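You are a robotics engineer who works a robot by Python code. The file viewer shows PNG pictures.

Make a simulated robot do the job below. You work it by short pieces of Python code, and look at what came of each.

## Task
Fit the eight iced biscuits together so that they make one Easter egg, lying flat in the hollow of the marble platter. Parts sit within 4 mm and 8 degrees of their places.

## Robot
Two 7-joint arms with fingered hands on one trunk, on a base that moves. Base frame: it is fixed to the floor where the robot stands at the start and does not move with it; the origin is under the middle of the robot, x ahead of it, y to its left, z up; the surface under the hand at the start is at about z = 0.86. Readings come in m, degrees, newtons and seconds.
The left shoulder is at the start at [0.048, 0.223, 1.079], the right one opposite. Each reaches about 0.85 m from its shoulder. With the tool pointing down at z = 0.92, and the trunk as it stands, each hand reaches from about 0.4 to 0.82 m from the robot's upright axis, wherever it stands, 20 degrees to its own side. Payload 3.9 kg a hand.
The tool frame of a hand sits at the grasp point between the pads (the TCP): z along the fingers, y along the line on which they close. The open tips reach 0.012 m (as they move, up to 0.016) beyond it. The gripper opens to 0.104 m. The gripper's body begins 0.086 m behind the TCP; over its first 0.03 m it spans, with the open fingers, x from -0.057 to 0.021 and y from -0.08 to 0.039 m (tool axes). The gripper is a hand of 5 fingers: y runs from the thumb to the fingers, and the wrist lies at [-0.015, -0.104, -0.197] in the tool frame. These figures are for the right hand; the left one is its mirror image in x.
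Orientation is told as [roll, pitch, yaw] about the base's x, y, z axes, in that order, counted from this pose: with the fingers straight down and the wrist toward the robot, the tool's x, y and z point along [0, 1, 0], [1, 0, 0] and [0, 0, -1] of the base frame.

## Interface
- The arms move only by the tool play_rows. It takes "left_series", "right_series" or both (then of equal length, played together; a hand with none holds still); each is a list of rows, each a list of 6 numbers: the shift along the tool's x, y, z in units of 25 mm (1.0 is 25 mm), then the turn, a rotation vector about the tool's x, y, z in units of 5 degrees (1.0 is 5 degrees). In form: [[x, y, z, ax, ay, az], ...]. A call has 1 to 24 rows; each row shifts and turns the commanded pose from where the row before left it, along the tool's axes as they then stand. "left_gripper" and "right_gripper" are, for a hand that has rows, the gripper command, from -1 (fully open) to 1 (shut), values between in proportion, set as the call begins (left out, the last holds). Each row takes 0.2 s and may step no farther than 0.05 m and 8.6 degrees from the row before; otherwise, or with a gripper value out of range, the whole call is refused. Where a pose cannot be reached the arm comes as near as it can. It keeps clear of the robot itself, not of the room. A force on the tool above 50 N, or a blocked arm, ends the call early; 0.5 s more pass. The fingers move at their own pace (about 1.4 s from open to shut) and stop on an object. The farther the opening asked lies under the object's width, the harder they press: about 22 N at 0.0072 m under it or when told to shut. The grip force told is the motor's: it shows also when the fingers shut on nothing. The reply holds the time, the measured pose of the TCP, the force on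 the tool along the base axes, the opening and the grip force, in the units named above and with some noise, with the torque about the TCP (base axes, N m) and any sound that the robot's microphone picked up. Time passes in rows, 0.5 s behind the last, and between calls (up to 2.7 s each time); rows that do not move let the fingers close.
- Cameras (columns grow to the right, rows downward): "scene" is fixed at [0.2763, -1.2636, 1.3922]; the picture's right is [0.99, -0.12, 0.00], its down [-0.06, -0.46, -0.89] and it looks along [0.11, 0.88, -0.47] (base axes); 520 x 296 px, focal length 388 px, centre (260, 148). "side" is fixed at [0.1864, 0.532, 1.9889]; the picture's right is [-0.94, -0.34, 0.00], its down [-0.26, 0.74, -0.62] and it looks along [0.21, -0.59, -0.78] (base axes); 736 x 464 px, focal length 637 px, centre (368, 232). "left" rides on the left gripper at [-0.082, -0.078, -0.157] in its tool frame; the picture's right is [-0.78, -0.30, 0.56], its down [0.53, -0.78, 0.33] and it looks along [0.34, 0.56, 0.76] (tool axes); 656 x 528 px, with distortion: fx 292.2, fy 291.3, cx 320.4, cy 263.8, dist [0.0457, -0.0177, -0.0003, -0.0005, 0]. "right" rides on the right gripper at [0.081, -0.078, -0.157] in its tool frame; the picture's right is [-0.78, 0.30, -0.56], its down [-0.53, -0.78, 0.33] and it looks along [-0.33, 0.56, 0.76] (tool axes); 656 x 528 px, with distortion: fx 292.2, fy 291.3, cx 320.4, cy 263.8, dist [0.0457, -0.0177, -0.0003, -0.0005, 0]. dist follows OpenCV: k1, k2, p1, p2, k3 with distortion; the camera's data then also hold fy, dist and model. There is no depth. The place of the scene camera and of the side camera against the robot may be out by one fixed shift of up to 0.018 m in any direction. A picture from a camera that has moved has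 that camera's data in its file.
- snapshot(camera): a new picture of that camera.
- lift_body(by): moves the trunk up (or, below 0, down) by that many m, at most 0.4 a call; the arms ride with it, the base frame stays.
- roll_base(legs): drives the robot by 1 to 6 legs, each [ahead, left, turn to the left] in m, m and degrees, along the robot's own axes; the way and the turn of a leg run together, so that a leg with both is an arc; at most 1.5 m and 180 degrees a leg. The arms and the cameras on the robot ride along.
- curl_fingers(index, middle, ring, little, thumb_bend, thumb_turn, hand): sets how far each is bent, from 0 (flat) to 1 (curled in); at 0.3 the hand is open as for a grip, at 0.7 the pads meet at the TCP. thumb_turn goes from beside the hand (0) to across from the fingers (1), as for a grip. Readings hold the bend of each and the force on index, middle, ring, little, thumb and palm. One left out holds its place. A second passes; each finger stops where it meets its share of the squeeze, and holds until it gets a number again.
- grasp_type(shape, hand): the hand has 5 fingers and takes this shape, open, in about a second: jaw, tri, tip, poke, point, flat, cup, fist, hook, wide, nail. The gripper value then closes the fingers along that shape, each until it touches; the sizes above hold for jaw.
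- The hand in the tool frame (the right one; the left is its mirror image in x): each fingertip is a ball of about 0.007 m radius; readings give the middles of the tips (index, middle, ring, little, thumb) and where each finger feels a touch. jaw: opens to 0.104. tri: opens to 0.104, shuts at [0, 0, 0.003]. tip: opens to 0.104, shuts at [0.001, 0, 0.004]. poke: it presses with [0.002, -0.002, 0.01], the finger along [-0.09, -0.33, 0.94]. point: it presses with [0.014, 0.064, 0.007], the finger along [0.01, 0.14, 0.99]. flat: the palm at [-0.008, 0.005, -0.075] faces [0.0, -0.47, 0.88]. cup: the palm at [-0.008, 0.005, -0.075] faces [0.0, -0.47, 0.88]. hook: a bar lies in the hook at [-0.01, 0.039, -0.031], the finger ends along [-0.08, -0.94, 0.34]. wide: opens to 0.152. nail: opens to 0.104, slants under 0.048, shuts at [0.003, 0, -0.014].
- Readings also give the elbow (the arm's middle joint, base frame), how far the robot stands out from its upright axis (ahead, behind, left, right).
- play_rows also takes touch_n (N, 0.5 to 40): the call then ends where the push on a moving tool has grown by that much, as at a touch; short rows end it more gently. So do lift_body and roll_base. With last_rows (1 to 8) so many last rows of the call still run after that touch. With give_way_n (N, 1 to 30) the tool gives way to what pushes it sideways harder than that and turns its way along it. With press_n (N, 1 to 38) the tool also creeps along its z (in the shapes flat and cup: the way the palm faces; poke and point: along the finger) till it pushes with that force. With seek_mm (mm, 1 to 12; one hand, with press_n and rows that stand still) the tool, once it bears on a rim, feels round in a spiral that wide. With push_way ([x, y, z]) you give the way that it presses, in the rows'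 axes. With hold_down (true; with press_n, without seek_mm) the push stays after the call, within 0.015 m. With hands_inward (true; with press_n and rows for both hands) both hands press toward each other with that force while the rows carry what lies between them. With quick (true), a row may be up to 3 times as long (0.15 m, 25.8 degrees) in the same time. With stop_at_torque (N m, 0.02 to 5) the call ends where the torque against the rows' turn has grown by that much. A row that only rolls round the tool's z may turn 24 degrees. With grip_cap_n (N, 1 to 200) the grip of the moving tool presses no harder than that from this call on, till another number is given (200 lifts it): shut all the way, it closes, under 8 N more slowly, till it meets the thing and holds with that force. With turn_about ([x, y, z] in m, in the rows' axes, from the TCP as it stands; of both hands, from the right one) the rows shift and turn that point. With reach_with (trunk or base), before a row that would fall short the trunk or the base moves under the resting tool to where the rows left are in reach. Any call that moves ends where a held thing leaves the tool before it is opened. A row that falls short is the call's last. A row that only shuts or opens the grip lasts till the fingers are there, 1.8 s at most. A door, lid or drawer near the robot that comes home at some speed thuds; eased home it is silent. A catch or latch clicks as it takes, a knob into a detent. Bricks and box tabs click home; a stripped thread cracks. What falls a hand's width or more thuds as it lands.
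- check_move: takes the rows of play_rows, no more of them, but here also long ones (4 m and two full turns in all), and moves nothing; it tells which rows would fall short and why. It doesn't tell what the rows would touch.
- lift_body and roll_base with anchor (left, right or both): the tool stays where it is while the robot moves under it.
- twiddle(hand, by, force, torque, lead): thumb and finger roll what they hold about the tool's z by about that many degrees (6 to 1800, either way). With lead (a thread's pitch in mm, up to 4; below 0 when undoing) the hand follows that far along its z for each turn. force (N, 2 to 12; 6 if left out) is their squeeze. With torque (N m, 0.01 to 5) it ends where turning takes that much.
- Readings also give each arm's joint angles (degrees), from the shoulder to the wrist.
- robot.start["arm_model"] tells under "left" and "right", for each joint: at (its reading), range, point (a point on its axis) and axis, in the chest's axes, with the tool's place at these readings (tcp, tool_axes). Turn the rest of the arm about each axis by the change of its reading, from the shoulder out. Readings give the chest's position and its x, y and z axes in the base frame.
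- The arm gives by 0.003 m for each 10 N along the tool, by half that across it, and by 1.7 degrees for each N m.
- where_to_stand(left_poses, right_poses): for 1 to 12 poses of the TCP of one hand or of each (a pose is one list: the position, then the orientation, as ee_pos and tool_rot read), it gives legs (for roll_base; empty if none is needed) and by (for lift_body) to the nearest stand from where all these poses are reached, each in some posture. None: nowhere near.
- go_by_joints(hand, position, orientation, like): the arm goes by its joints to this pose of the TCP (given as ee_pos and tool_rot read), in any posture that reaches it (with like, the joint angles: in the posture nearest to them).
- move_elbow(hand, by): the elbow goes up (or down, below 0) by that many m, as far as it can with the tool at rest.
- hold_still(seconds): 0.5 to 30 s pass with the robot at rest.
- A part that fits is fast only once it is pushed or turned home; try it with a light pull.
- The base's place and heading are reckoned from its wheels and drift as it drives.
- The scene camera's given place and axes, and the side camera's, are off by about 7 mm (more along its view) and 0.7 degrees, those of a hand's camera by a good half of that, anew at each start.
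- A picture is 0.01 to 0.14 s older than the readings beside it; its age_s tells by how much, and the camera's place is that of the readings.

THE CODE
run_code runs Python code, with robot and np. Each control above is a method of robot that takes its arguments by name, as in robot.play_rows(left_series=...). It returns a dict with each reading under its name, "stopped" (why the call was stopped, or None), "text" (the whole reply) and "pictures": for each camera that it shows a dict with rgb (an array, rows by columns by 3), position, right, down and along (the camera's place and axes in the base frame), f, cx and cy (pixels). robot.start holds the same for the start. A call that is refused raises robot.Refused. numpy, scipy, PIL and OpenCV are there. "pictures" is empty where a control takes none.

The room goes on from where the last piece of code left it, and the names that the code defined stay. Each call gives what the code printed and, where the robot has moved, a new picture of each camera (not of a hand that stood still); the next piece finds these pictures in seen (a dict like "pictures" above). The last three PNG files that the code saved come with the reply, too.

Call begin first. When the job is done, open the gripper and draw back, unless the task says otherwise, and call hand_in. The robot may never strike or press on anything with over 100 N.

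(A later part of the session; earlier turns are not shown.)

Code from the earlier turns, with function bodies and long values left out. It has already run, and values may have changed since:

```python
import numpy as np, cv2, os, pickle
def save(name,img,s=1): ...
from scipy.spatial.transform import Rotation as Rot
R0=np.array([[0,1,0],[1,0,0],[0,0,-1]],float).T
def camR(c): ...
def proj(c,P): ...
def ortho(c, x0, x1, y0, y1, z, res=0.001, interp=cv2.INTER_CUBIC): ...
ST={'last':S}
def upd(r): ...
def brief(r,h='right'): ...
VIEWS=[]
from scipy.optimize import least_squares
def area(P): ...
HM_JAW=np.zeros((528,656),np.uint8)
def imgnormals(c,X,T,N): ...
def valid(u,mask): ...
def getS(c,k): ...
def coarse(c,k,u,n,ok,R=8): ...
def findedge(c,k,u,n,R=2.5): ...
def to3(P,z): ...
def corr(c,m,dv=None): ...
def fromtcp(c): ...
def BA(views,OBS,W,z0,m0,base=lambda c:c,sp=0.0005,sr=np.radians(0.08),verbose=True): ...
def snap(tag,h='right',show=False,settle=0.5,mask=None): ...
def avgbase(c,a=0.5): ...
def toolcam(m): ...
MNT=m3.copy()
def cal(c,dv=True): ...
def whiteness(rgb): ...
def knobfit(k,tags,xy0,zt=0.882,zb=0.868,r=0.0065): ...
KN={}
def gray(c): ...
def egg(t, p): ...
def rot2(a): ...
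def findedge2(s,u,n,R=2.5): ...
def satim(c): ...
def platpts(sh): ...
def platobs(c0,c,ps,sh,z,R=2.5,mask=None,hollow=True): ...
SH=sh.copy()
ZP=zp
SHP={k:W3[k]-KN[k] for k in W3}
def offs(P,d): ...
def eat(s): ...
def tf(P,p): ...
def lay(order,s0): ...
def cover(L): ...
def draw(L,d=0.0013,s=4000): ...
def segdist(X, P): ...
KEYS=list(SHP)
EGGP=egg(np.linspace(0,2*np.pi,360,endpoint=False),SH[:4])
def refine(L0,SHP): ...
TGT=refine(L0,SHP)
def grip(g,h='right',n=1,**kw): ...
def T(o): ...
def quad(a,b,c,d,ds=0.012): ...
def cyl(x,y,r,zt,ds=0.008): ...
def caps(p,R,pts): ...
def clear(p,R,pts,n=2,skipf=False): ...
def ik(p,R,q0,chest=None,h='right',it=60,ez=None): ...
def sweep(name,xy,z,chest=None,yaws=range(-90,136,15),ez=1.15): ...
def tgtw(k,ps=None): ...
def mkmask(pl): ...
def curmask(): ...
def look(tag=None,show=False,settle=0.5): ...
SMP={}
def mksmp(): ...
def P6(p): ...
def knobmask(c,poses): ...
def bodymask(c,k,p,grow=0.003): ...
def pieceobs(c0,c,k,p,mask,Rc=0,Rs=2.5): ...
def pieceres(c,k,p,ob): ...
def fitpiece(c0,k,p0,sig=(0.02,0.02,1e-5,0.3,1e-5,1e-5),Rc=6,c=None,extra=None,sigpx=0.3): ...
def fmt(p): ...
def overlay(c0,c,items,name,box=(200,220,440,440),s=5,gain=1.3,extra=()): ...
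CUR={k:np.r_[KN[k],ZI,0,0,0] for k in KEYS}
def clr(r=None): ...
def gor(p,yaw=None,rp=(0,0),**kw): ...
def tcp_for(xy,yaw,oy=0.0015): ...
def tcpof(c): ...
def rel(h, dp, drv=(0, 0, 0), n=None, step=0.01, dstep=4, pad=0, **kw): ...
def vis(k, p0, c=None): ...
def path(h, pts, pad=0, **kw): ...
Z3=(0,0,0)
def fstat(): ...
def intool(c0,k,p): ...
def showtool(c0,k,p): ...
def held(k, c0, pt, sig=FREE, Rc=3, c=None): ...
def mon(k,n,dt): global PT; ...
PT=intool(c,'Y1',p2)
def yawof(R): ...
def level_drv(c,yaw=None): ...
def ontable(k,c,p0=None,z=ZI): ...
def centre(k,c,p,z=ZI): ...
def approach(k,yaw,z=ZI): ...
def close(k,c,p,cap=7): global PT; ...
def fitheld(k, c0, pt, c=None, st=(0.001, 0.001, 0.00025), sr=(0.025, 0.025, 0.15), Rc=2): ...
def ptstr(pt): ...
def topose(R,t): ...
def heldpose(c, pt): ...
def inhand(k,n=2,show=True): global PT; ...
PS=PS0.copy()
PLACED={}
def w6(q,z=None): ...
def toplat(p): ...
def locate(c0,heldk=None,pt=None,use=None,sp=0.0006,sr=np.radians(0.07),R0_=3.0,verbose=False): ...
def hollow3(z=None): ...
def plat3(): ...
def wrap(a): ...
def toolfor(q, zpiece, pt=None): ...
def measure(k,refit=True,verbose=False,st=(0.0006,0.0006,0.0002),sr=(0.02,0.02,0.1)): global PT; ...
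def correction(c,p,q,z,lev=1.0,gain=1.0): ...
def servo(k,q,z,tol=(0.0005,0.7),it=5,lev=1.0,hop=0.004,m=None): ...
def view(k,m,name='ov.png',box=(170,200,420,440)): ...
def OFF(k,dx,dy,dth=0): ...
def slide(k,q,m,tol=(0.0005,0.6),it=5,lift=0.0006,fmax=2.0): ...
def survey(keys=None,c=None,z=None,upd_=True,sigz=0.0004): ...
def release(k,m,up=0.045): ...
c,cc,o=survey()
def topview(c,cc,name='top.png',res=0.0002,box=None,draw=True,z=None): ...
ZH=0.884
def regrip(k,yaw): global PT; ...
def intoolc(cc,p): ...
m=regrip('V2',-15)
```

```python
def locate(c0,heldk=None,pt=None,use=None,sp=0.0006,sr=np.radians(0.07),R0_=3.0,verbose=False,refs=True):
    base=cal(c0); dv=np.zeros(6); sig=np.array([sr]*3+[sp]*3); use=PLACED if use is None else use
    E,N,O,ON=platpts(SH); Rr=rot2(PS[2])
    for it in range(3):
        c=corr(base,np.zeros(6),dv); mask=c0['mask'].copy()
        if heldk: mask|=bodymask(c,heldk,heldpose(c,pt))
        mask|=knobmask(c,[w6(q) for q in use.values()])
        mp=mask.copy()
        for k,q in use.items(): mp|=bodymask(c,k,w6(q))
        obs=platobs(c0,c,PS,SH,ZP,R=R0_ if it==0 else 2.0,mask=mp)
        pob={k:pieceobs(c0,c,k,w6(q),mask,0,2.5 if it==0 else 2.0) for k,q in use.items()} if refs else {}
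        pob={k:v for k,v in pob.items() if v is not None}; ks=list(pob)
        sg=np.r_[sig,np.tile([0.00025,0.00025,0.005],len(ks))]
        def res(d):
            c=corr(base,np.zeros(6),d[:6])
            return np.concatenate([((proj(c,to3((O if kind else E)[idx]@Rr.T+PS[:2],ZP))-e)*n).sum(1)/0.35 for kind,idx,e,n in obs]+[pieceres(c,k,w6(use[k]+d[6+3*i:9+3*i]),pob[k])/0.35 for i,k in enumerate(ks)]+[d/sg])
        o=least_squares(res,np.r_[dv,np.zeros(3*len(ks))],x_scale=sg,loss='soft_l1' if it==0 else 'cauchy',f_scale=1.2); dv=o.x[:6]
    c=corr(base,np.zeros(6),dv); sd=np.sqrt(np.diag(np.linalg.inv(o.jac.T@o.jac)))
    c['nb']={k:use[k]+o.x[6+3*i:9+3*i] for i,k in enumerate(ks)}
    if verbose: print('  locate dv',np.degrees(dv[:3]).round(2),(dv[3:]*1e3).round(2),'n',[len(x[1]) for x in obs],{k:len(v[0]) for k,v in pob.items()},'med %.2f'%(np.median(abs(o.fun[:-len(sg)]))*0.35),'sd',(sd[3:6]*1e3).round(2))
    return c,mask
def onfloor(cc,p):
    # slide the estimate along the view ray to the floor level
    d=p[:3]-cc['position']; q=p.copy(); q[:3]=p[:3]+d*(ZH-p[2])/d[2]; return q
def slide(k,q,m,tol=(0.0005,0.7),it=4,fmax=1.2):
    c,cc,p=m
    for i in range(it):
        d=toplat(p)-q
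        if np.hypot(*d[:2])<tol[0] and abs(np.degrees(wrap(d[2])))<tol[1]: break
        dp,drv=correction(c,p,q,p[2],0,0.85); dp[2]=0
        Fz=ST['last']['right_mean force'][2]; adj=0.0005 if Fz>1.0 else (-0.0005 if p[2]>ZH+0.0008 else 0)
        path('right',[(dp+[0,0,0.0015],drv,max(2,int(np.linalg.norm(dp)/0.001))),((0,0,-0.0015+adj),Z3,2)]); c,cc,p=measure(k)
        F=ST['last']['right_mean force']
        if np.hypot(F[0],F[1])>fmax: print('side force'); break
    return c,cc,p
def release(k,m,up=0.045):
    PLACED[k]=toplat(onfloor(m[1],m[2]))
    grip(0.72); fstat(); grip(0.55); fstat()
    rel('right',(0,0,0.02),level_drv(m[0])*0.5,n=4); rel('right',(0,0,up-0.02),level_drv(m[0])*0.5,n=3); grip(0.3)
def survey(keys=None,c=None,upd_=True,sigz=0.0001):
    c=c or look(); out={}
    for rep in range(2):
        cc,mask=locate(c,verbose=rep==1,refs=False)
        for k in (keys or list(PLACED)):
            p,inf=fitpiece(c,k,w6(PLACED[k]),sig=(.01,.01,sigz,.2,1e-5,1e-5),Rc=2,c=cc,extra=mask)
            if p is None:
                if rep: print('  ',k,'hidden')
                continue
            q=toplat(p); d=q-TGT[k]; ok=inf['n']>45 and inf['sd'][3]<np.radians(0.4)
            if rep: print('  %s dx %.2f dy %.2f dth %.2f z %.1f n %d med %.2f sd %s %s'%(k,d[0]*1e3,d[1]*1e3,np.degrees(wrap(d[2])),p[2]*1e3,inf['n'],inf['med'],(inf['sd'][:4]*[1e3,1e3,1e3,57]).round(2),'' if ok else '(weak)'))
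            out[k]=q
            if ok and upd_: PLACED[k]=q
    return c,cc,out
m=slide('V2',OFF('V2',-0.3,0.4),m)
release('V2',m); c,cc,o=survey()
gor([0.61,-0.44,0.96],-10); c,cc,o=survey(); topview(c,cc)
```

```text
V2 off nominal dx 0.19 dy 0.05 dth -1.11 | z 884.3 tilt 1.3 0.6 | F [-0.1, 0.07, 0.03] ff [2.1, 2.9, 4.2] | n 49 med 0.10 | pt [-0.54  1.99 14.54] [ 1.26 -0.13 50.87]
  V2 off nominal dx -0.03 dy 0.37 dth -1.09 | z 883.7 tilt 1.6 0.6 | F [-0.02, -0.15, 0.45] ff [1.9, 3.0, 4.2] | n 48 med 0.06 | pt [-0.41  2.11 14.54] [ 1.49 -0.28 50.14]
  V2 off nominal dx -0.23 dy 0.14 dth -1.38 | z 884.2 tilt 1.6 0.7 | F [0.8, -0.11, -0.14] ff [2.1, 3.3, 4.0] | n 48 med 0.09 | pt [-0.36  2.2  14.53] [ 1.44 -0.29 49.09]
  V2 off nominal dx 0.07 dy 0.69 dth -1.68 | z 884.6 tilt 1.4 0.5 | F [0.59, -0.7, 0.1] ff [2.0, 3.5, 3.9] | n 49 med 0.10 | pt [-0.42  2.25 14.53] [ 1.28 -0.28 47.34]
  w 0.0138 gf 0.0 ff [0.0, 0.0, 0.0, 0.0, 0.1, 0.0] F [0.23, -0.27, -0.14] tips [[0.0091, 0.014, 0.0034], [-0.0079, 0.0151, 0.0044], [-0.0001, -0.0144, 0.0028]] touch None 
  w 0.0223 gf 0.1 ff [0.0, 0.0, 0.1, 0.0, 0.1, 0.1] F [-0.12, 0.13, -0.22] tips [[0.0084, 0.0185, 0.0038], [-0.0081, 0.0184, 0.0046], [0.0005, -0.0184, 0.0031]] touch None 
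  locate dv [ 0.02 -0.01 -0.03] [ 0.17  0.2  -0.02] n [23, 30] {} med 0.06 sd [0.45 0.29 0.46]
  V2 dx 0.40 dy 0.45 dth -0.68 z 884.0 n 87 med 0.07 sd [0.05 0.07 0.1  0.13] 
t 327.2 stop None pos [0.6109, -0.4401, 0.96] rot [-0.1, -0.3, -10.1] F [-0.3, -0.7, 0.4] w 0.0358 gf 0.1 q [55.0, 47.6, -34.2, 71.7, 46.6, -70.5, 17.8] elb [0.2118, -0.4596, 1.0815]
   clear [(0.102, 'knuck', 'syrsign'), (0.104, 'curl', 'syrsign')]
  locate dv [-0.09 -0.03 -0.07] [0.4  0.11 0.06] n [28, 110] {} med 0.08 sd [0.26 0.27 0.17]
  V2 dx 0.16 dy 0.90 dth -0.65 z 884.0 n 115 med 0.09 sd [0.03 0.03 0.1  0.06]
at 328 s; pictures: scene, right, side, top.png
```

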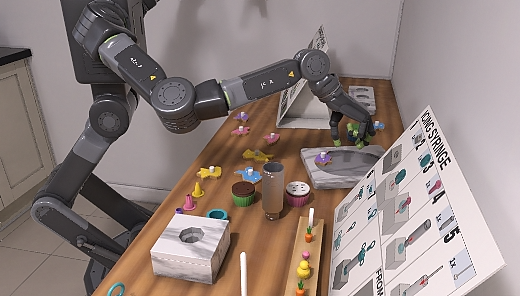

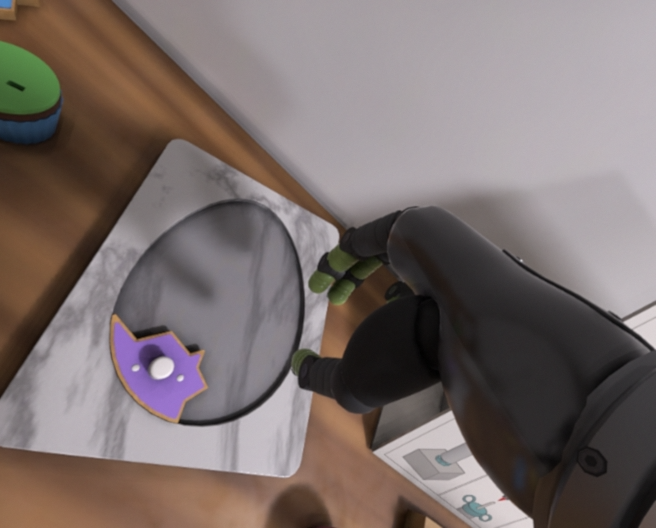

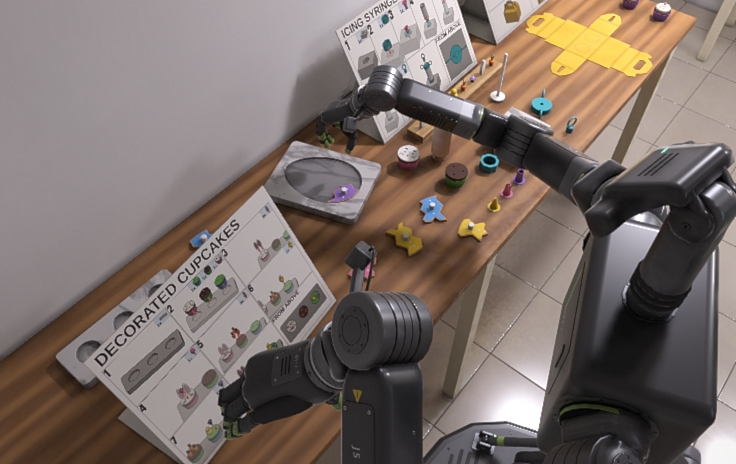

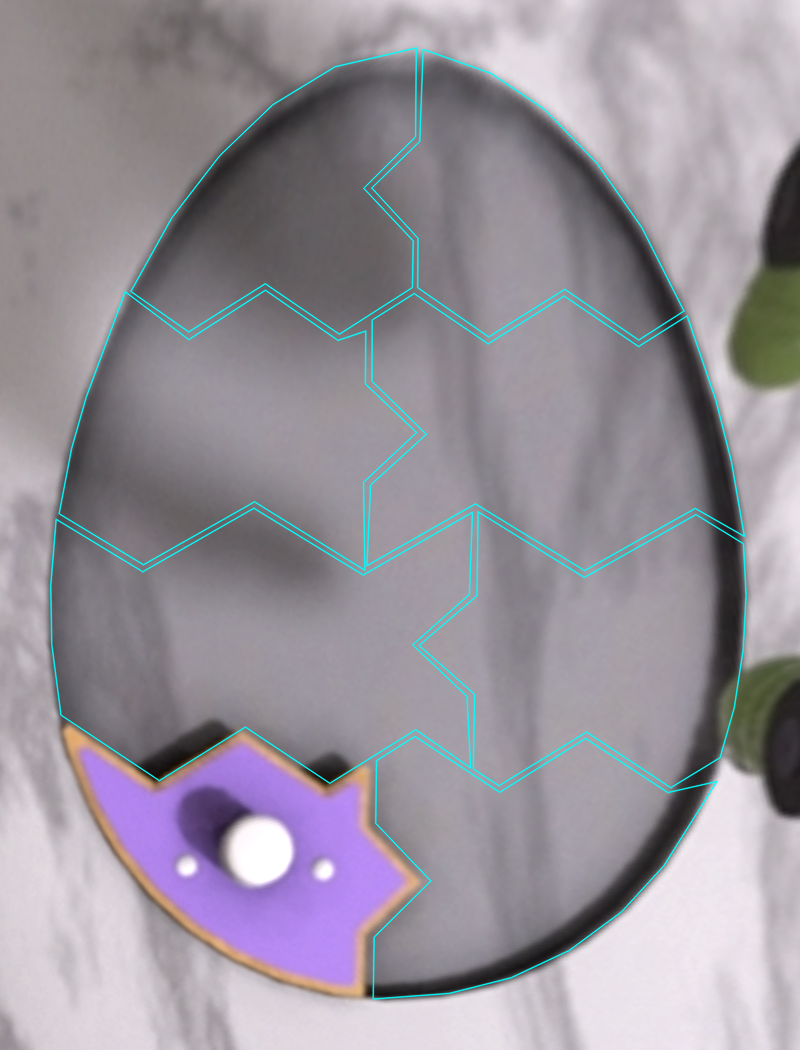

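```python
gor([0.50,-0.34,1.0],20); gor([0.43,-0.20,1.0],65); gor([*tcp_for(KN['V1'],100),0.98],100)
print(ST['last']['text'])
```

```text
t 330.1 stop None pos [0.5009, -0.3397, 1.0002] rot [0.1, 0.2, 20.2] F [-0.6, -0.1, 0.2] w 0.0358 gf 0.1 q [45.2, 60.4, -29.9, 102.3, 68.0, -74.6, 6.8] elb [0.1462, -0.504, 1.0948]
   clear [(0.133, 'elbow', 'table'), (0.134, 'elbow', 'noz')]
t 332.2 stop None pos [0.4303, -0.2, 0.9999] rot [-0.1, 0.2, 64.9] F [0.4, 1.1, -0.1] w 0.0358 gf 0.1 q [48.2, 51.4, -34.4, 111.0, 84.4, -81.2, -20.3] elb [0.183, -0.4729, 1.0701]
   clear [(0.1, 'knuck', 'cupsign'), (0.105, 'curl', 'cupsign')]
t 334.3 stop None pos [0.3893, -0.0128, 0.9795] rot [-0.3, 0.0, 99.7] F [-0.3, -0.4, 0.4] w 0.0358 gf 0.0 q [56.7, 24.5, -49.8, 104.4, 84.0, -87.2, -33.4] elb [0.2768, -0.3446, 1.0428]
   clear [(0.082, 'elbow', 'table'), (0.1, 'upper', 'table')]
time_s: 334.3
left_ee_pos: [0.382, 0.2819, 1.2783]
left_tool_rot: [-0.1, -0.2, 20.0]
left_ft_force: [0.0, 1.0, -0.6]
left_ft_torque: [0.02, -0.01, 0.01]
left_width: 0.1039
left_gripper_force: 0.0
left_shape: jaw
left_bend: [0.3, 0.3, 0.3, 0.3, 0.3, 0.97]
left_finger forces: [0.1, 0.1, 0.0, 0.1, 0.1, 0.1]
left_fingertips: [[-0.0055, 0.0582, 0.0026], [0.011, 0.0594, 0.0034], [0.0283, 0.0602, -0.0003], [0.0428, 0.0571, -0.0188], [-0.0001, -0.0587, 0.0023]]
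left_joint angles: [121.0, 57.7, -69.9, 114.1, 86.2, -115.1, 70.0]
left_elbow: [0.178, 0.4897, 1.306]
right_ee_pos: [0.3893, -0.0128, 0.9795]
right_tool_rot: [-0.3, 0.0, 99.7]
right_ft_force: [-0.3, -0.4, 0.4]
right_ft_torque: [0.01, -0.03, 0.06]
right_width: 0.0358
right_gripper_force: 0.0
right_shape: tri
right_bend: [0.56, 0.56, 0.95, 0.96, 0.57, 1.0]
right_finger forces: [0.0, 0.0, 0.0, 0.1, 0.0, 0.1]
right_fingertips: [[0.0082, 0.0249, 0.0037], [-0.0082, 0.0252, 0.004], [-0.0247, -0.0072, -0.0549], [-0.0359, -0.009, -0.0616], [-0.0004, -0.0251, 0.0026]]
right_joint angles: [56.7, 24.5, -49.8, 104.4, 84.0, -87.2, -33.4]
right_elbow: [0.2768, -0.3446, 1.0428]
right joints allow a turn about the tool's z of: [180.0, -150.0]
trunk travel left (down, up): [-0.32, 0.071]
robot x, y, heading: [0.0032, 0.0012, 0.1]
stands out: [0.472, 0.355, 0.565, 0.418]
chest position: [-0.0229, 0.0027, 1.2058]
chest axes: [[0.9998, -0.0001, -0.0208], [0.0, 1.0, -0.0013], [0.0208, 0.0013, 0.9998]]
at 334 s; pictures: scene, right, side
```

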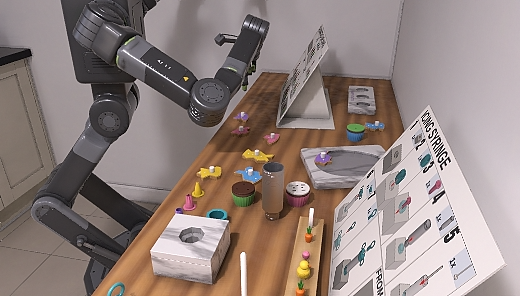

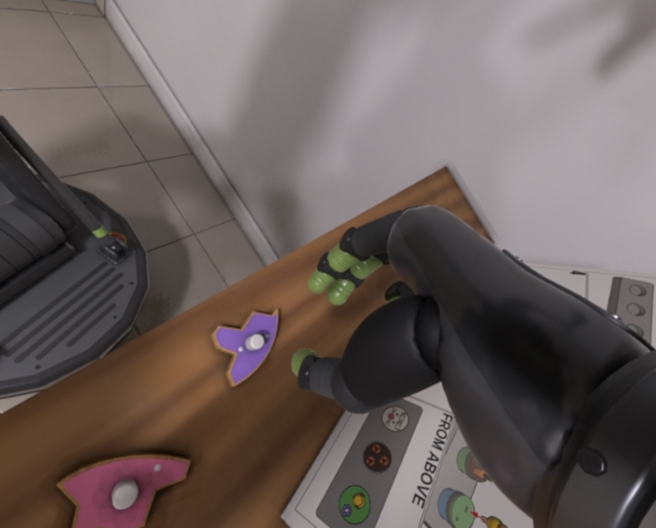

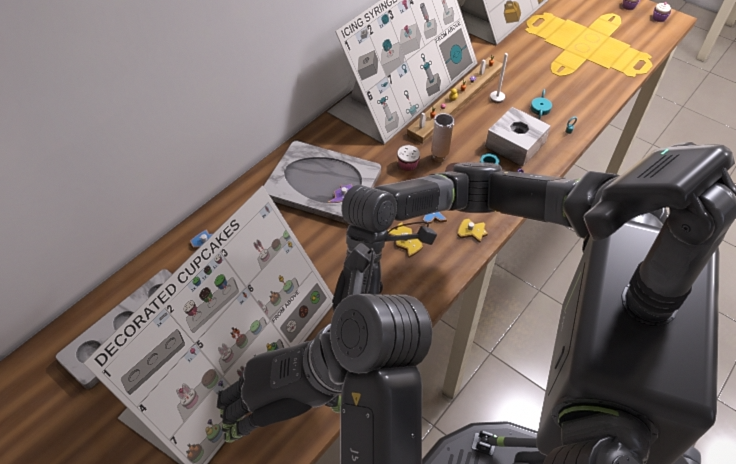

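```python
gor([*tcp_for(KN['V1'],118),0.95],118)
r=upd(robot.move_elbow(hand='right',by=0.06)); brief(r); print(clr())
grip(0.45)
c,p=approach('V1',118); brief(ST['last'])
c,p=close('V1',c,p)
rel('right',(0,0,0.008),n=3); c,p=inhand('V1')
```

```text
t 336.4 stop None pos [0.3865, -0.0136, 0.9505] rot [0.0, -0.1, 118.2] F [-0.6, -0.1, -0.3] w 0.0358 gf 0.0 q [56.9, 21.4, -52.6, 95.5, 90.1, -92.5, -54.1] elb [0.2793, -0.3268, 1.0411]
   clear [(0.079, 'elbow', 'table'), (0.097, 'upper', 'table')]
t 337.4 stop None pos [0.3868, -0.0137, 0.9508] rot [0.0, -0.1, 118.2] F [-0.1, 0.2, 0.0] w 0.0358 gf 0.2 q [70.4, 27.9, -71.9, 95.5, 102.8, -77.8, -55.7] elb [0.297, -0.3585, 1.1036]
[(0.113, 'wrist', 'cupsign'), (0.119, 'thumb', 'cupsign')]
seen [387.5 -12.5 868.0 mm, th 0.08, tilt 0.00 -0.00] 118 0.07
  in tool [-0.37  0.48 33.19] rpy [-7.0000e-02 -1.0000e-01 -1.1816e+02]
  in tool [-1.08  1.81 15.83] rpy [   0.     -0.25 -117.84]
  in tool [-1.000e-02  6.900e-01  1.388e+01] rpy [   0.     -0.23 -117.81]
clear [(0.078, 'wrist', 'cupsign'), (0.088, 'fore', 'cupsign')]
  w 0.0277 gf 0.0 ff [0.0, 0.0, 0.0, 0.0, 0.1, 0.1] F [-0.28, -0.13, 0.47] tips [[0.0084, 0.0209, 0.0037], [-0.008, 0.0225, 0.0045], [-0.0007, -0.0215, 0.0033]] touch None 
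t 345.1 stop None pos [0.3884, -0.0129, 0.8818] rot [0.2, -0.1, 117.8] F [0.4, 0.2, 0.4] w 0.0277 gf 0.0 q [64.5, 27.1, -75.4, 91.6, 98.6, -72.7, -61.2] elb [0.2875, -0.354, 1.0759]
  w 0.0048 gf 6.8 ff [3.4, 3.7, 0.0, 0.0, 6.6, 0.0] F [-0.13, 0.01, 0.06] tips [[0.009, 0.01, 0.0035], [-0.0073, 0.0105, 0.0045], [0.0001, -0.0095, 0.0026]] touch [[0.0042, 0.0055, 0.0043], [-0.0034, 0.007, 0.0041], None, None, [0.0002, -0.004, 0.0032]] 
  w 0.0065 gf 6.8 ff [3.4, 3.7, 0.1, 0.0, 6.6, 0.1] F [0.08, -0.22, 0.12] tips [[0.009, 0.01, 0.0035], [-0.0073, 0.0105, 0.0045], [0.0001, -0.0095, 0.0026]] touch [[0.0048, 0.0058, 0.004], [-0.0043, 0.0074, 0.0045], None, None, [0.0007, -0.004, 0.0037]] 
on table [386.6 -11.5 868.3 mm, th 0.62, tilt 0.00 0.00] 53 0.08
  in tool [ 0.    2.26 13.64] rpy [   0.     -0.23 -117.15]
  held [ 0.03  2.28 13.56] [   0.51   -0.25 -116.97] 53 0.08 [0.11 0.11 0.22 0.67 0.83 0.32] [3.5, 3.7, 0.0, 0.0, 6.6, 0.0]
  held [ 0.04  2.27 13.57] [   0.43   -0.19 -116.97] 53 0.06 [0.11 0.11 0.21 0.66 0.82 0.32] [3.4, 3.7, 0.1, 0.1, 6.6, 0.0]
  at [386.2 -11.2 876.6 mm, th 0.86, tilt 0.50 0.02]
at 351 s; pictures: scene, right, side, ov.png
```

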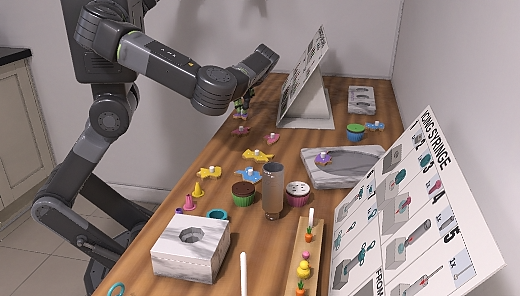

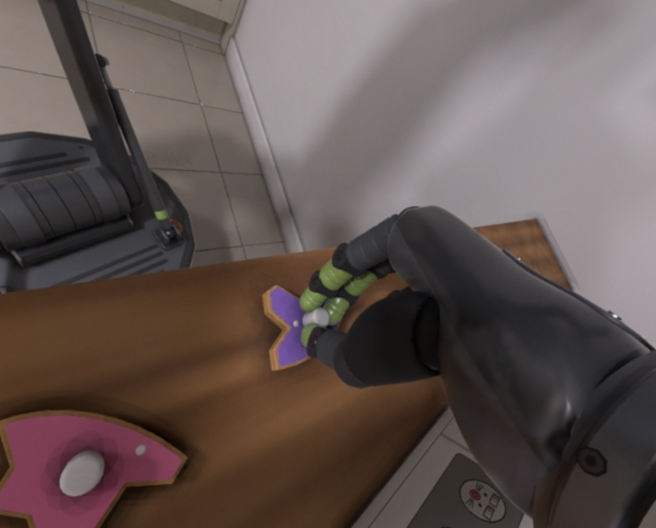

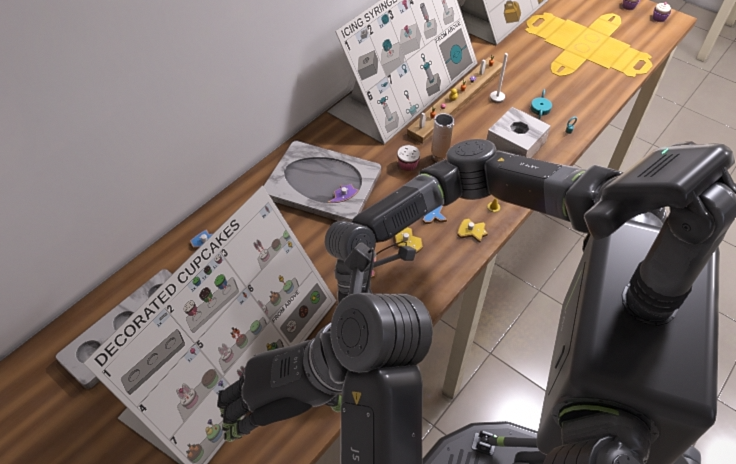

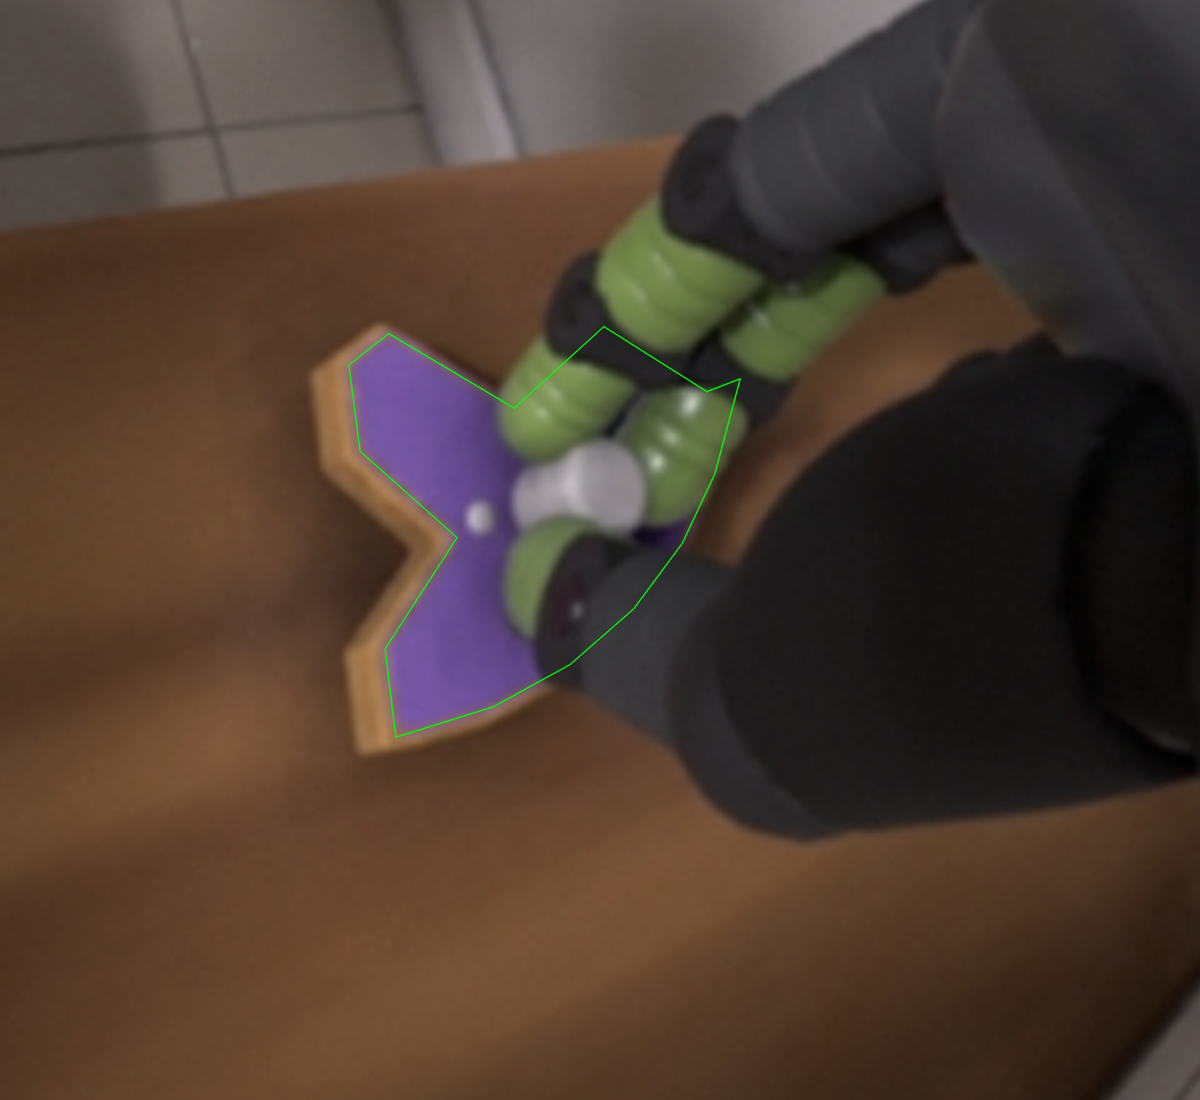

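```python
def dense(P,ds=0.0015):
    out=[]
    for i in range(len(P)):
        a,b=P[i],P[(i+1)%len(P)]; n=max(1,int(np.ceil(np.linalg.norm(b-a)/ds))); out.append(a+(b-a)*np.arange(n)[:,None]/n)
    return np.vstack(out)
def blunt(P,cut=0.003):
    out=[]; n=len(P); sg=np.sign(area(P))
    for i in range(n):
        a,b,c_=P[i-1],P[i],P[(i+1)%n]; u=(a-b)/np.linalg.norm(a-b); v=(c_-b)/np.linalg.norm(c_-b)
        conv=sg*((b-a)[0]*(c_-b)[1]-(b-a)[1]*(c_-b)[0])>0; ang=np.degrees(np.arccos(u@v))
        if conv and ang<48: out+= [b+u*cut,b+v*cut]
        else: out.append(b)
    return np.array(out)
BL={k:blunt(SHP[k]) for k in KEYS}; DN={k:dense(BL[k]) for k in KEYS}
EG2=EGGP[::3]
def gaps(k,q,others=None):
    others=PLACED if others is None else others
    X=tf(DN[k],q); out={'wall':float(-segdist(X,EG2)[0].max()-0.0015)}
    for j,qj in others.items():
        if j==k or np.linalg.norm(qj[:2]-q[:2])>0.085: continue
        Pj=tf(BL[j],qj); d=min(segdist(X,Pj)[0].min(),segdist(Pj,tf(BL[k],q))[0].min())-0.003
        if d<0.006: out[j]=float(d)
    return out
def gstr(g): return ' '.join('%s %.2f'%(j,v*1e3) for j,v in g.items())
from scipy.optimize import minimize
def bestpose(k,pen=0.1,others=None):
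    def f(x):
        g=np.array(list(gaps(k,OFF(k,*x),others).values()))*1e3
        return 0.15*np.log(np.exp(-g/0.15).sum())+pen*(x[0]**2+x[1]**2+(0.5*x[2])**2)
    o=minimize(f,[0.5,0,0],method='Nelder-Mead',options=dict(initial_simplex=np.array([[0.5,0,0],[1.5,0,0],[0.5,1,0],[0.5,0,1]]),xatol=0.03,fatol=0.005))
    q=OFF(k,*o.x); print('best',k,o.x.round(2),gstr(gaps(k,q,others))); return q
for k in KEYS: print(k,gstr(gaps(k,TGT[k],TGT)))
print(gstr(gaps('V2',PLACED['V2'])))
qi=bestpose('V1',0.05)
t,yaw=toolfor(qi,0.92); print(t,yaw)
rel('right',(0,0,0.07),step=0.015); gor([0.43,-0.20,0.98],65,step=0.02); gor([0.50,-0.34,0.98],15,step=0.02); gor([t[0],t[1],0.96],yaw,step=0.02); gor(t,yaw,step=0.012)
m=measure('V1',verbose=True); view('V1',m)
```

```text
V1 wall 0.29 Y1 0.95 Y2 1.00 V2 0.50
P1 wall 0.20 P2 0.88 B1 1.08
P2 wall 0.04 P1 0.88 B1 1.14 B2 0.77
Y1 wall 0.58 V1 0.95 B1 1.18 Y2 0.74 B2 0.99 V2 1.02
B1 wall 0.58 P1 1.08 P2 1.14 Y1 1.18 Y2 1.04 B2 0.57
Y2 wall 0.62 V1 1.00 Y1 0.74 B1 1.04
B2 wall 0.08 P2 0.77 Y1 0.99 B1 0.57
V2 wall 0.25 V1 0.50 Y1 1.02
wall -0.21
best V1 [ 2.33 -1.03  2.2 ] wall 1.65 V2 1.64
[ 0.56869252 -0.42340757  0.933565  ] -31.165768509533514
t 355.5 stop None pos [0.4311, -0.2008, 0.9813] rot [-0.1, 0.0, 65.0] F [0.4, -0.1, -0.6] w 0.0065 gf 6.7 q [67.4, 62.0, -65.2, 110.9, 93.7, -62.2, -21.5] elb [0.174, -0.5039, 1.1451]
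   clear [(0.094, 'knuck', 'cupsign'), (0.1, 'curl', 'cupsign')]
t 358.3 stop None pos [0.4978, -0.3385, 0.9791] rot [0.0, -0.1, 14.9] F [0.3, -0.1, -0.3] w 0.0065 gf 6.9 q [65.3, 70.3, -63.6, 104.9, 70.1, -58.7, 20.4] elb [0.1353, -0.5251, 1.1582]
   clear [(0.164, 'thumb', 'white'), (0.17, 'curl', 'white')]
t 360.4 stop None pos [0.5696, -0.4236, 0.9601] rot [0.2, 0.3, -31.3] F [-0.4, 0.2, -0.2] w 0.0064 gf 7.0 q [68.0, 58.7, -65.2, 86.8, 46.7, -74.0, 59.9] elb [0.1885, -0.4955, 1.1407]
   clear [(0.117, 'knuck', 'syrsign'), (0.119, 'curl', 'white')]
t 361.4 stop None pos [0.5694, -0.4245, 0.9326] rot [-0.2, -0.5, -31.2] F [0.6, 0.5, -0.7] w 0.0064 gf 7.1 q [66.5, 58.6, -67.9, 86.4, 44.7, -70.4, 62.2] elb [0.1879, -0.4932, 1.1356]
   clear [(0.1, 'curl', 'white'), (0.109, 'knuck', 'syrsign')]
  locate dv [-0.04 -0.01 -0.02] [-0.15 -0.16  0.25] n [23, 117] {'V2': 112} med 0.09 sd [0.22 0.18 0.19]
  V1 off nominal dx 2.55 dy -2.26 dth 1.53 | z 917.8 tilt 2.2 2.5 | F [-0.16, -0.15, 0.01] ff [3.7, 4.0, 6.4] | n 53 med 0.06 | pt [-0.36  2.47 15.39] [  -3.58   -1.06 -117.57]
at 362 s; pictures: scene, right, side, ov.png
```

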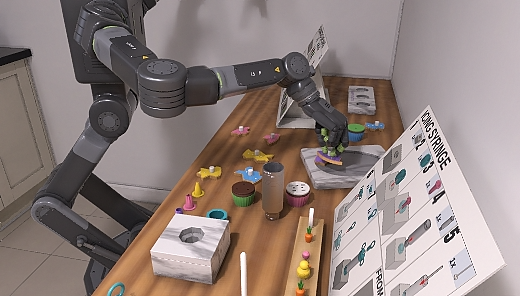

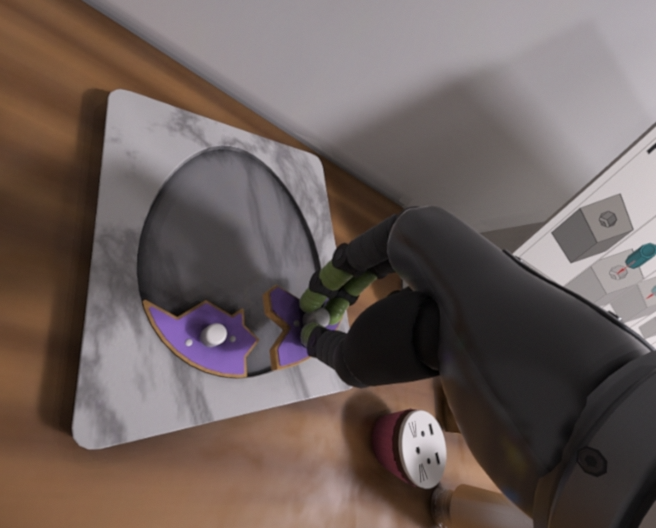

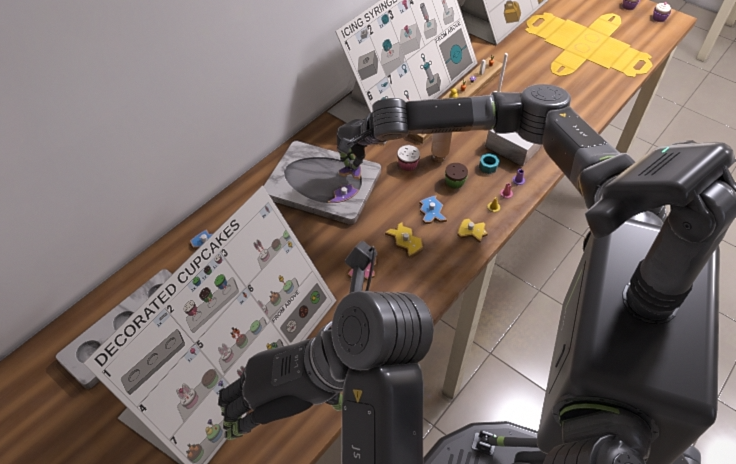

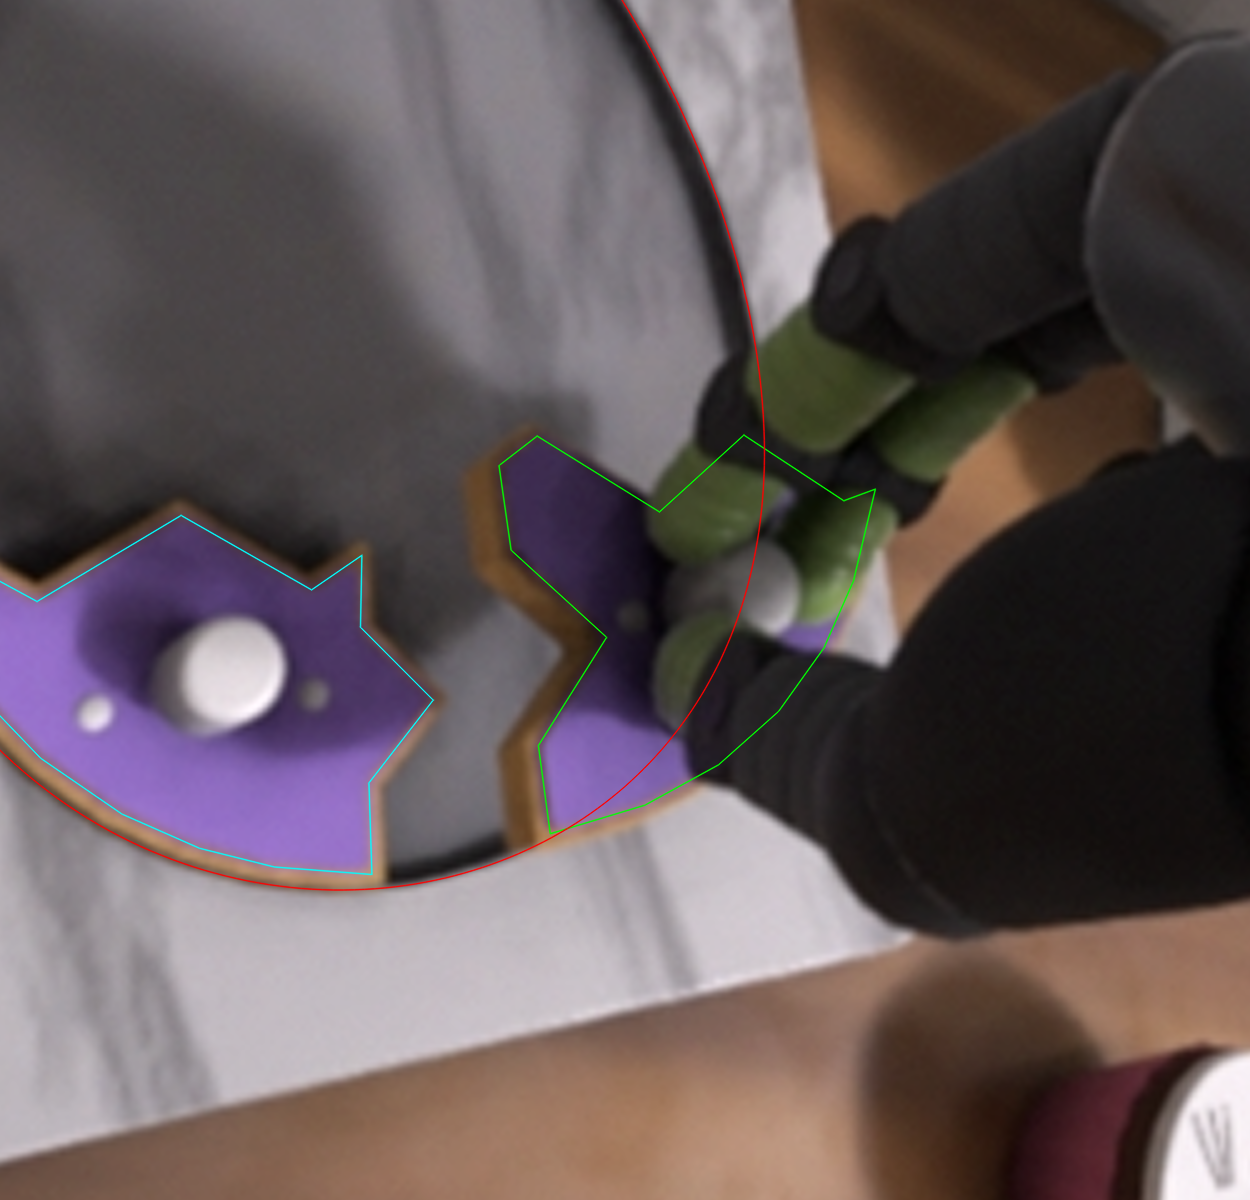

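```python
def irls(fd,fp,x,scale,it=4,k=1.3):
    # fd: data residuals (robust), fp: prior residuals (plain)
    for i in range(it):
        r=fd(x); w=1/np.sqrt(1+(r/(k if i else 3*k))**2)
        F=lambda x:np.r_[fd(x)*w,fp(x)]; f=F(x)
        J=np.stack([(F(x+np.eye(len(x))[j]*scale[j]*1e-3)-f)/(scale[j]*1e-3) for j in range(len(x))],1)
        H=J.T@J; x=x-np.linalg.solve(H,J.T@f)
    return x,np.sqrt(np.diag(np.linalg.inv(H))),fd(x)
def fitheld(k,c0,pt,c=None,st=(0.001,0.001,0.0002),sr=(0.02,0.02,0.15),Rc=2,anchor=None):
    tc=toolcam(MNT); G=np.array([0,0,0.009]); an=anchor or PT0; g0=an[0]+an[1]@G; X,T_,N=SMP[k][:3]
    def mk(x): R=Rot.from_rotvec(x[3:6]).as_matrix()@an[1]; return g0+x[:3]-R@G,R
    x=np.r_[pt[0]+pt[1]@G-g0,Rot.from_matrix(pt[1]@an[1].T).as_rotvec(),0]; sig=np.r_[st,sr,0.3]; a_=np.linspace(0,2*np.pi,16,endpoint=False)
    for it in range(3):
        t,R=mk(x); mask=c0['mask'].copy()
        u=proj(tc,np.vstack([np.c_[0.008*np.cos(a_),0.008*np.sin(a_),np.full(16,z)] for z in(0,0.015)])@R.T+t); cv2.fillConvexPoly(mask,cv2.convexHull(np.round(u).astype(np.int32)),1)
        u,n=imgnormals(tc,X@R.T+t,T_@R.T,N@R.T); ok=valid(u,mask)
        if it==0 and Rc:
            v,dx,dy=coarse(c0,k,u,n,ok,Rc); u=u+[dx,dy]
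        e,gm,good=findedge(c0,k,u,n,3.0 if it<1 else 2.0); ok&=good&(gm>0.25*np.median(gm[ok]))&(gm>4)&valid(e,mask)&valid(e-1.5*n,mask)
        def fd(x):
            t,R=mk(x); return (((proj(tc,X[ok]@R.T+t)-e[ok])*n[ok]).sum(1)+x[6])/0.4
        x,sd,r=irls(fd,lambda x:x/sig,x,sig)
    return mk(x),dict(n=int(ok.sum()),med=float(np.median(abs(r))*0.4),sd=sd[:6],bias=x[6])
def fitpiece(c0,k,p0,sig=(0.02,0.02,1e-5,0.3,1e-5,1e-5),Rc=6,c=None,extra=None,sigpx=0.35):
    c=c or cal(c0); x=np.r_[np.array(p0,float),0]; x0=x.copy(); sig=np.r_[sig,0.25]
    for it in range(3):
        mask=c0.get('mask',HM_JAW)|knobmask(c,[x[:6]])
        if extra is not None: mask=mask|extra
        ob=pieceobs(c0,c,k,x[:6],mask,Rc if it==0 else 0,3.0 if it<2 else 2.0)
        if ob is None: return None,None
        x,sd,r=irls(lambda x:(pieceres(c,k,x[:6],ob)+x[6])/sigpx,lambda x:(x-x0)/sig,x,np.array([1e-3]*3+[1e-2]*3+[1]))
    return x[:6],dict(n=len(r),med=float(np.median(abs(r))*sigpx),ob=ob,sd=sd[:6],bias=x[6])
def locate(c0,heldk=None,pt=None,use=None,sp=0.0006,sr=np.radians(0.07),R0_=3.0,verbose=False,refs=True):
    base=cal(c0); dv=np.zeros(6); sig=np.array([sr]*3+[sp]*3); use=PLACED if use is None else use
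    E,N,O,ON=platpts(SH); Rr=rot2(PS[2])
    for it in range(2):
        c=corr(base,np.zeros(6),dv); mask=c0['mask'].copy()
        if heldk: mask|=bodymask(c,heldk,heldpose(c,pt))
        mask|=knobmask(c,[w6(q) for q in use.values()])
        mp=mask.copy()
        for k,q in use.items(): mp|=bodymask(c,k,w6(q))
        obs=platobs(c0,c,PS,SH,ZP,R=R0_ if it==0 else 2.0,mask=mp)
        pob={k:pieceobs(c0,c,k,w6(q),mask,0,2.5 if it==0 else 2.0) for k,q in use.items()} if refs else {}
        pob={k:v for k,v in pob.items() if v is not None}; ks=list(pob)
        sg=np.r_[sig,np.tile([0.00025,0.00025,0.005,0.25],len(ks))]
        def fd(d):
            c=corr(base,np.zeros(6),d[:6])
            return np.concatenate([((proj(c,to3((O if kind else E)[idx]@Rr.T+PS[:2],ZP))-e)*n).sum(1)/0.4 for kind,idx,e,n in obs]+[(pieceres(c,k,w6(use[k]+d[6+4*i:9+4*i]),pob[k])+d[9+4*i])/0.4 for i,k in enumerate(ks)])
        x,sd,r=irls(fd,lambda d:d/sg,np.r_[dv,np.zeros(4*len(ks))],sg,it=3); dv=x[:6]
    c=corr(base,np.zeros(6),dv)
    c['nb']={k:use[k]+x[6+4*i:9+4*i] for i,k in enumerate(ks)}
    if verbose: print('  locate dv',np.degrees(dv[:3]).round(2),(dv[3:]*1e3).round(2),'n',[len(x[1]) for x in obs],{k:len(v[0]) for k,v in pob.items()},'med %.2f'%(np.median(abs(r))*0.4),'sd',(sd[3:6]*1e3).round(2))
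    return c,mask
def measure(k,verbose=False):
    global PT
    c=look(); PT,inf=fitheld(k,c,PT)
    cc,mask=locate(c,k,PT,verbose=verbose); p=heldpose(cc,PT); q=toplat(p); d=q-TGT[k]; r=ST['last']
    print('  %s dx %.2f dy %.2f dth %.2f | z %.1f tilt %.1f %.1f | F %s ff %s | n %d %.2f b%.2f | pt %s | %s'%(k,d[0]*1e3,d[1]*1e3,np.degrees(wrap(d[2])),p[2]*1e3,np.degrees(p[4]),np.degrees(p[5]),np.round(r['right_mean force'],1),[r['right_finger forces'][i] for i in(0,1,4)],inf['n'],inf['med'],inf['bias'],ptstr(PT),gstr(gaps(k,q,{**PLACED,**cc['nb']}))))
    return c,cc,p
def close(k,c,p,cap=7):
    global PT,PT0
    z=p[2]
    grip(0.62); grip(1.0,grip_cap_n=cap); upd(robot.hold_still(seconds=0.5))
    upd(robot.curl_fingers(little=1.0,hand='right')); c=look(); fstat()
    p,inf=ontable(k,c,p,z); print('on table',fmt(p),inf['n'],round(inf['med'],2)); PT=PT0=intool(c,k,p); print('  pt',ptstr(PT))
    return c,p
PT0=(np.array([0.0,0.00226,0.0138]),R0.T@Rot.from_euler('xyz',[0,-0.23,-117.15],degrees=True).as_matrix()); PT=PT0
for c_ in VIEWS[-4:]:
    pt,inf=fitheld('V1',c_,PT0); print(ptstr(pt),inf)
m=measure('V1',verbose=True)
m=servo('V1',qi,0.8965,lev=0,m=m); view('V1',m)
```

```text
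[-0.12  2.37 13.8 ] [ 4.0000e-02 -4.8000e-01 -1.1719e+02] {'n': 53, 'med': 0.052249971273305953, 'sd': array([0.0001175 , 0.00015034, 0.0001927 , 0.01294901, 0.01514241,
       0.00654796]), 'bias': np.float64(0.08395577848330896)}
[-0.1   2.37 13.8 ] [   0.23   -0.46 -117.07] {'n': 53, 'med': 0.06112184134836407, 'sd': array([0.00011747, 0.00015012, 0.00019268, 0.01300829, 0.0151961 ,
       0.00656821]), 'bias': np.float64(0.08776388892373063)}
[-0.08  2.37 13.81] [   0.17   -0.4  -117.04] {'n': 53, 'med': 0.05719247594794411, 'sd': array([0.00011725, 0.00015111, 0.00019268, 0.01297718, 0.01515995,
       0.00655228]), 'bias': np.float64(0.0855377380183339)}
[ 0.12  2.17 13.9 ] [  -1.57   -1.03 -117.22] {'n': 53, 'med': 0.13803765294603354, 'sd': array([0.00012023, 0.00016257, 0.00019316, 0.01341805, 0.01512064,
       0.00676291]), 'bias': np.float64(-0.2386283816836148)}
  locate dv [-0.01  0.   -0.01] [-0.25 -0.15  0.14] n [23, 117] {'V2': 112} med 0.09 sd [0.22 0.18 0.19]
  V1 dx 2.48 dy -1.70 dth 1.89 | z 919.3 tilt 0.5 1.5 | F [-0.2 -0.1 -0.2] ff [3.8, 4.0, 6.5] | n 53 0.11 b-0.24 | pt [ 0.14  2.17 13.88] [  -1.69   -1.1  -117.23] | wall 0.95 V2 2.03
  V1 dx 2.01 dy -1.05 dth 2.68 | z 896.8 tilt 0.2 1.2 | F [-0.   0.1  0.1] ff [3.8, 4.0, 6.4] | n 54 0.10 b-0.09 | pt [ 0.    2.43 13.86] [  -1.13   -0.9  -117.01] | wall 1.11 V2 1.40
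at 364 s; pictures: scene, right, side, ov.png
```

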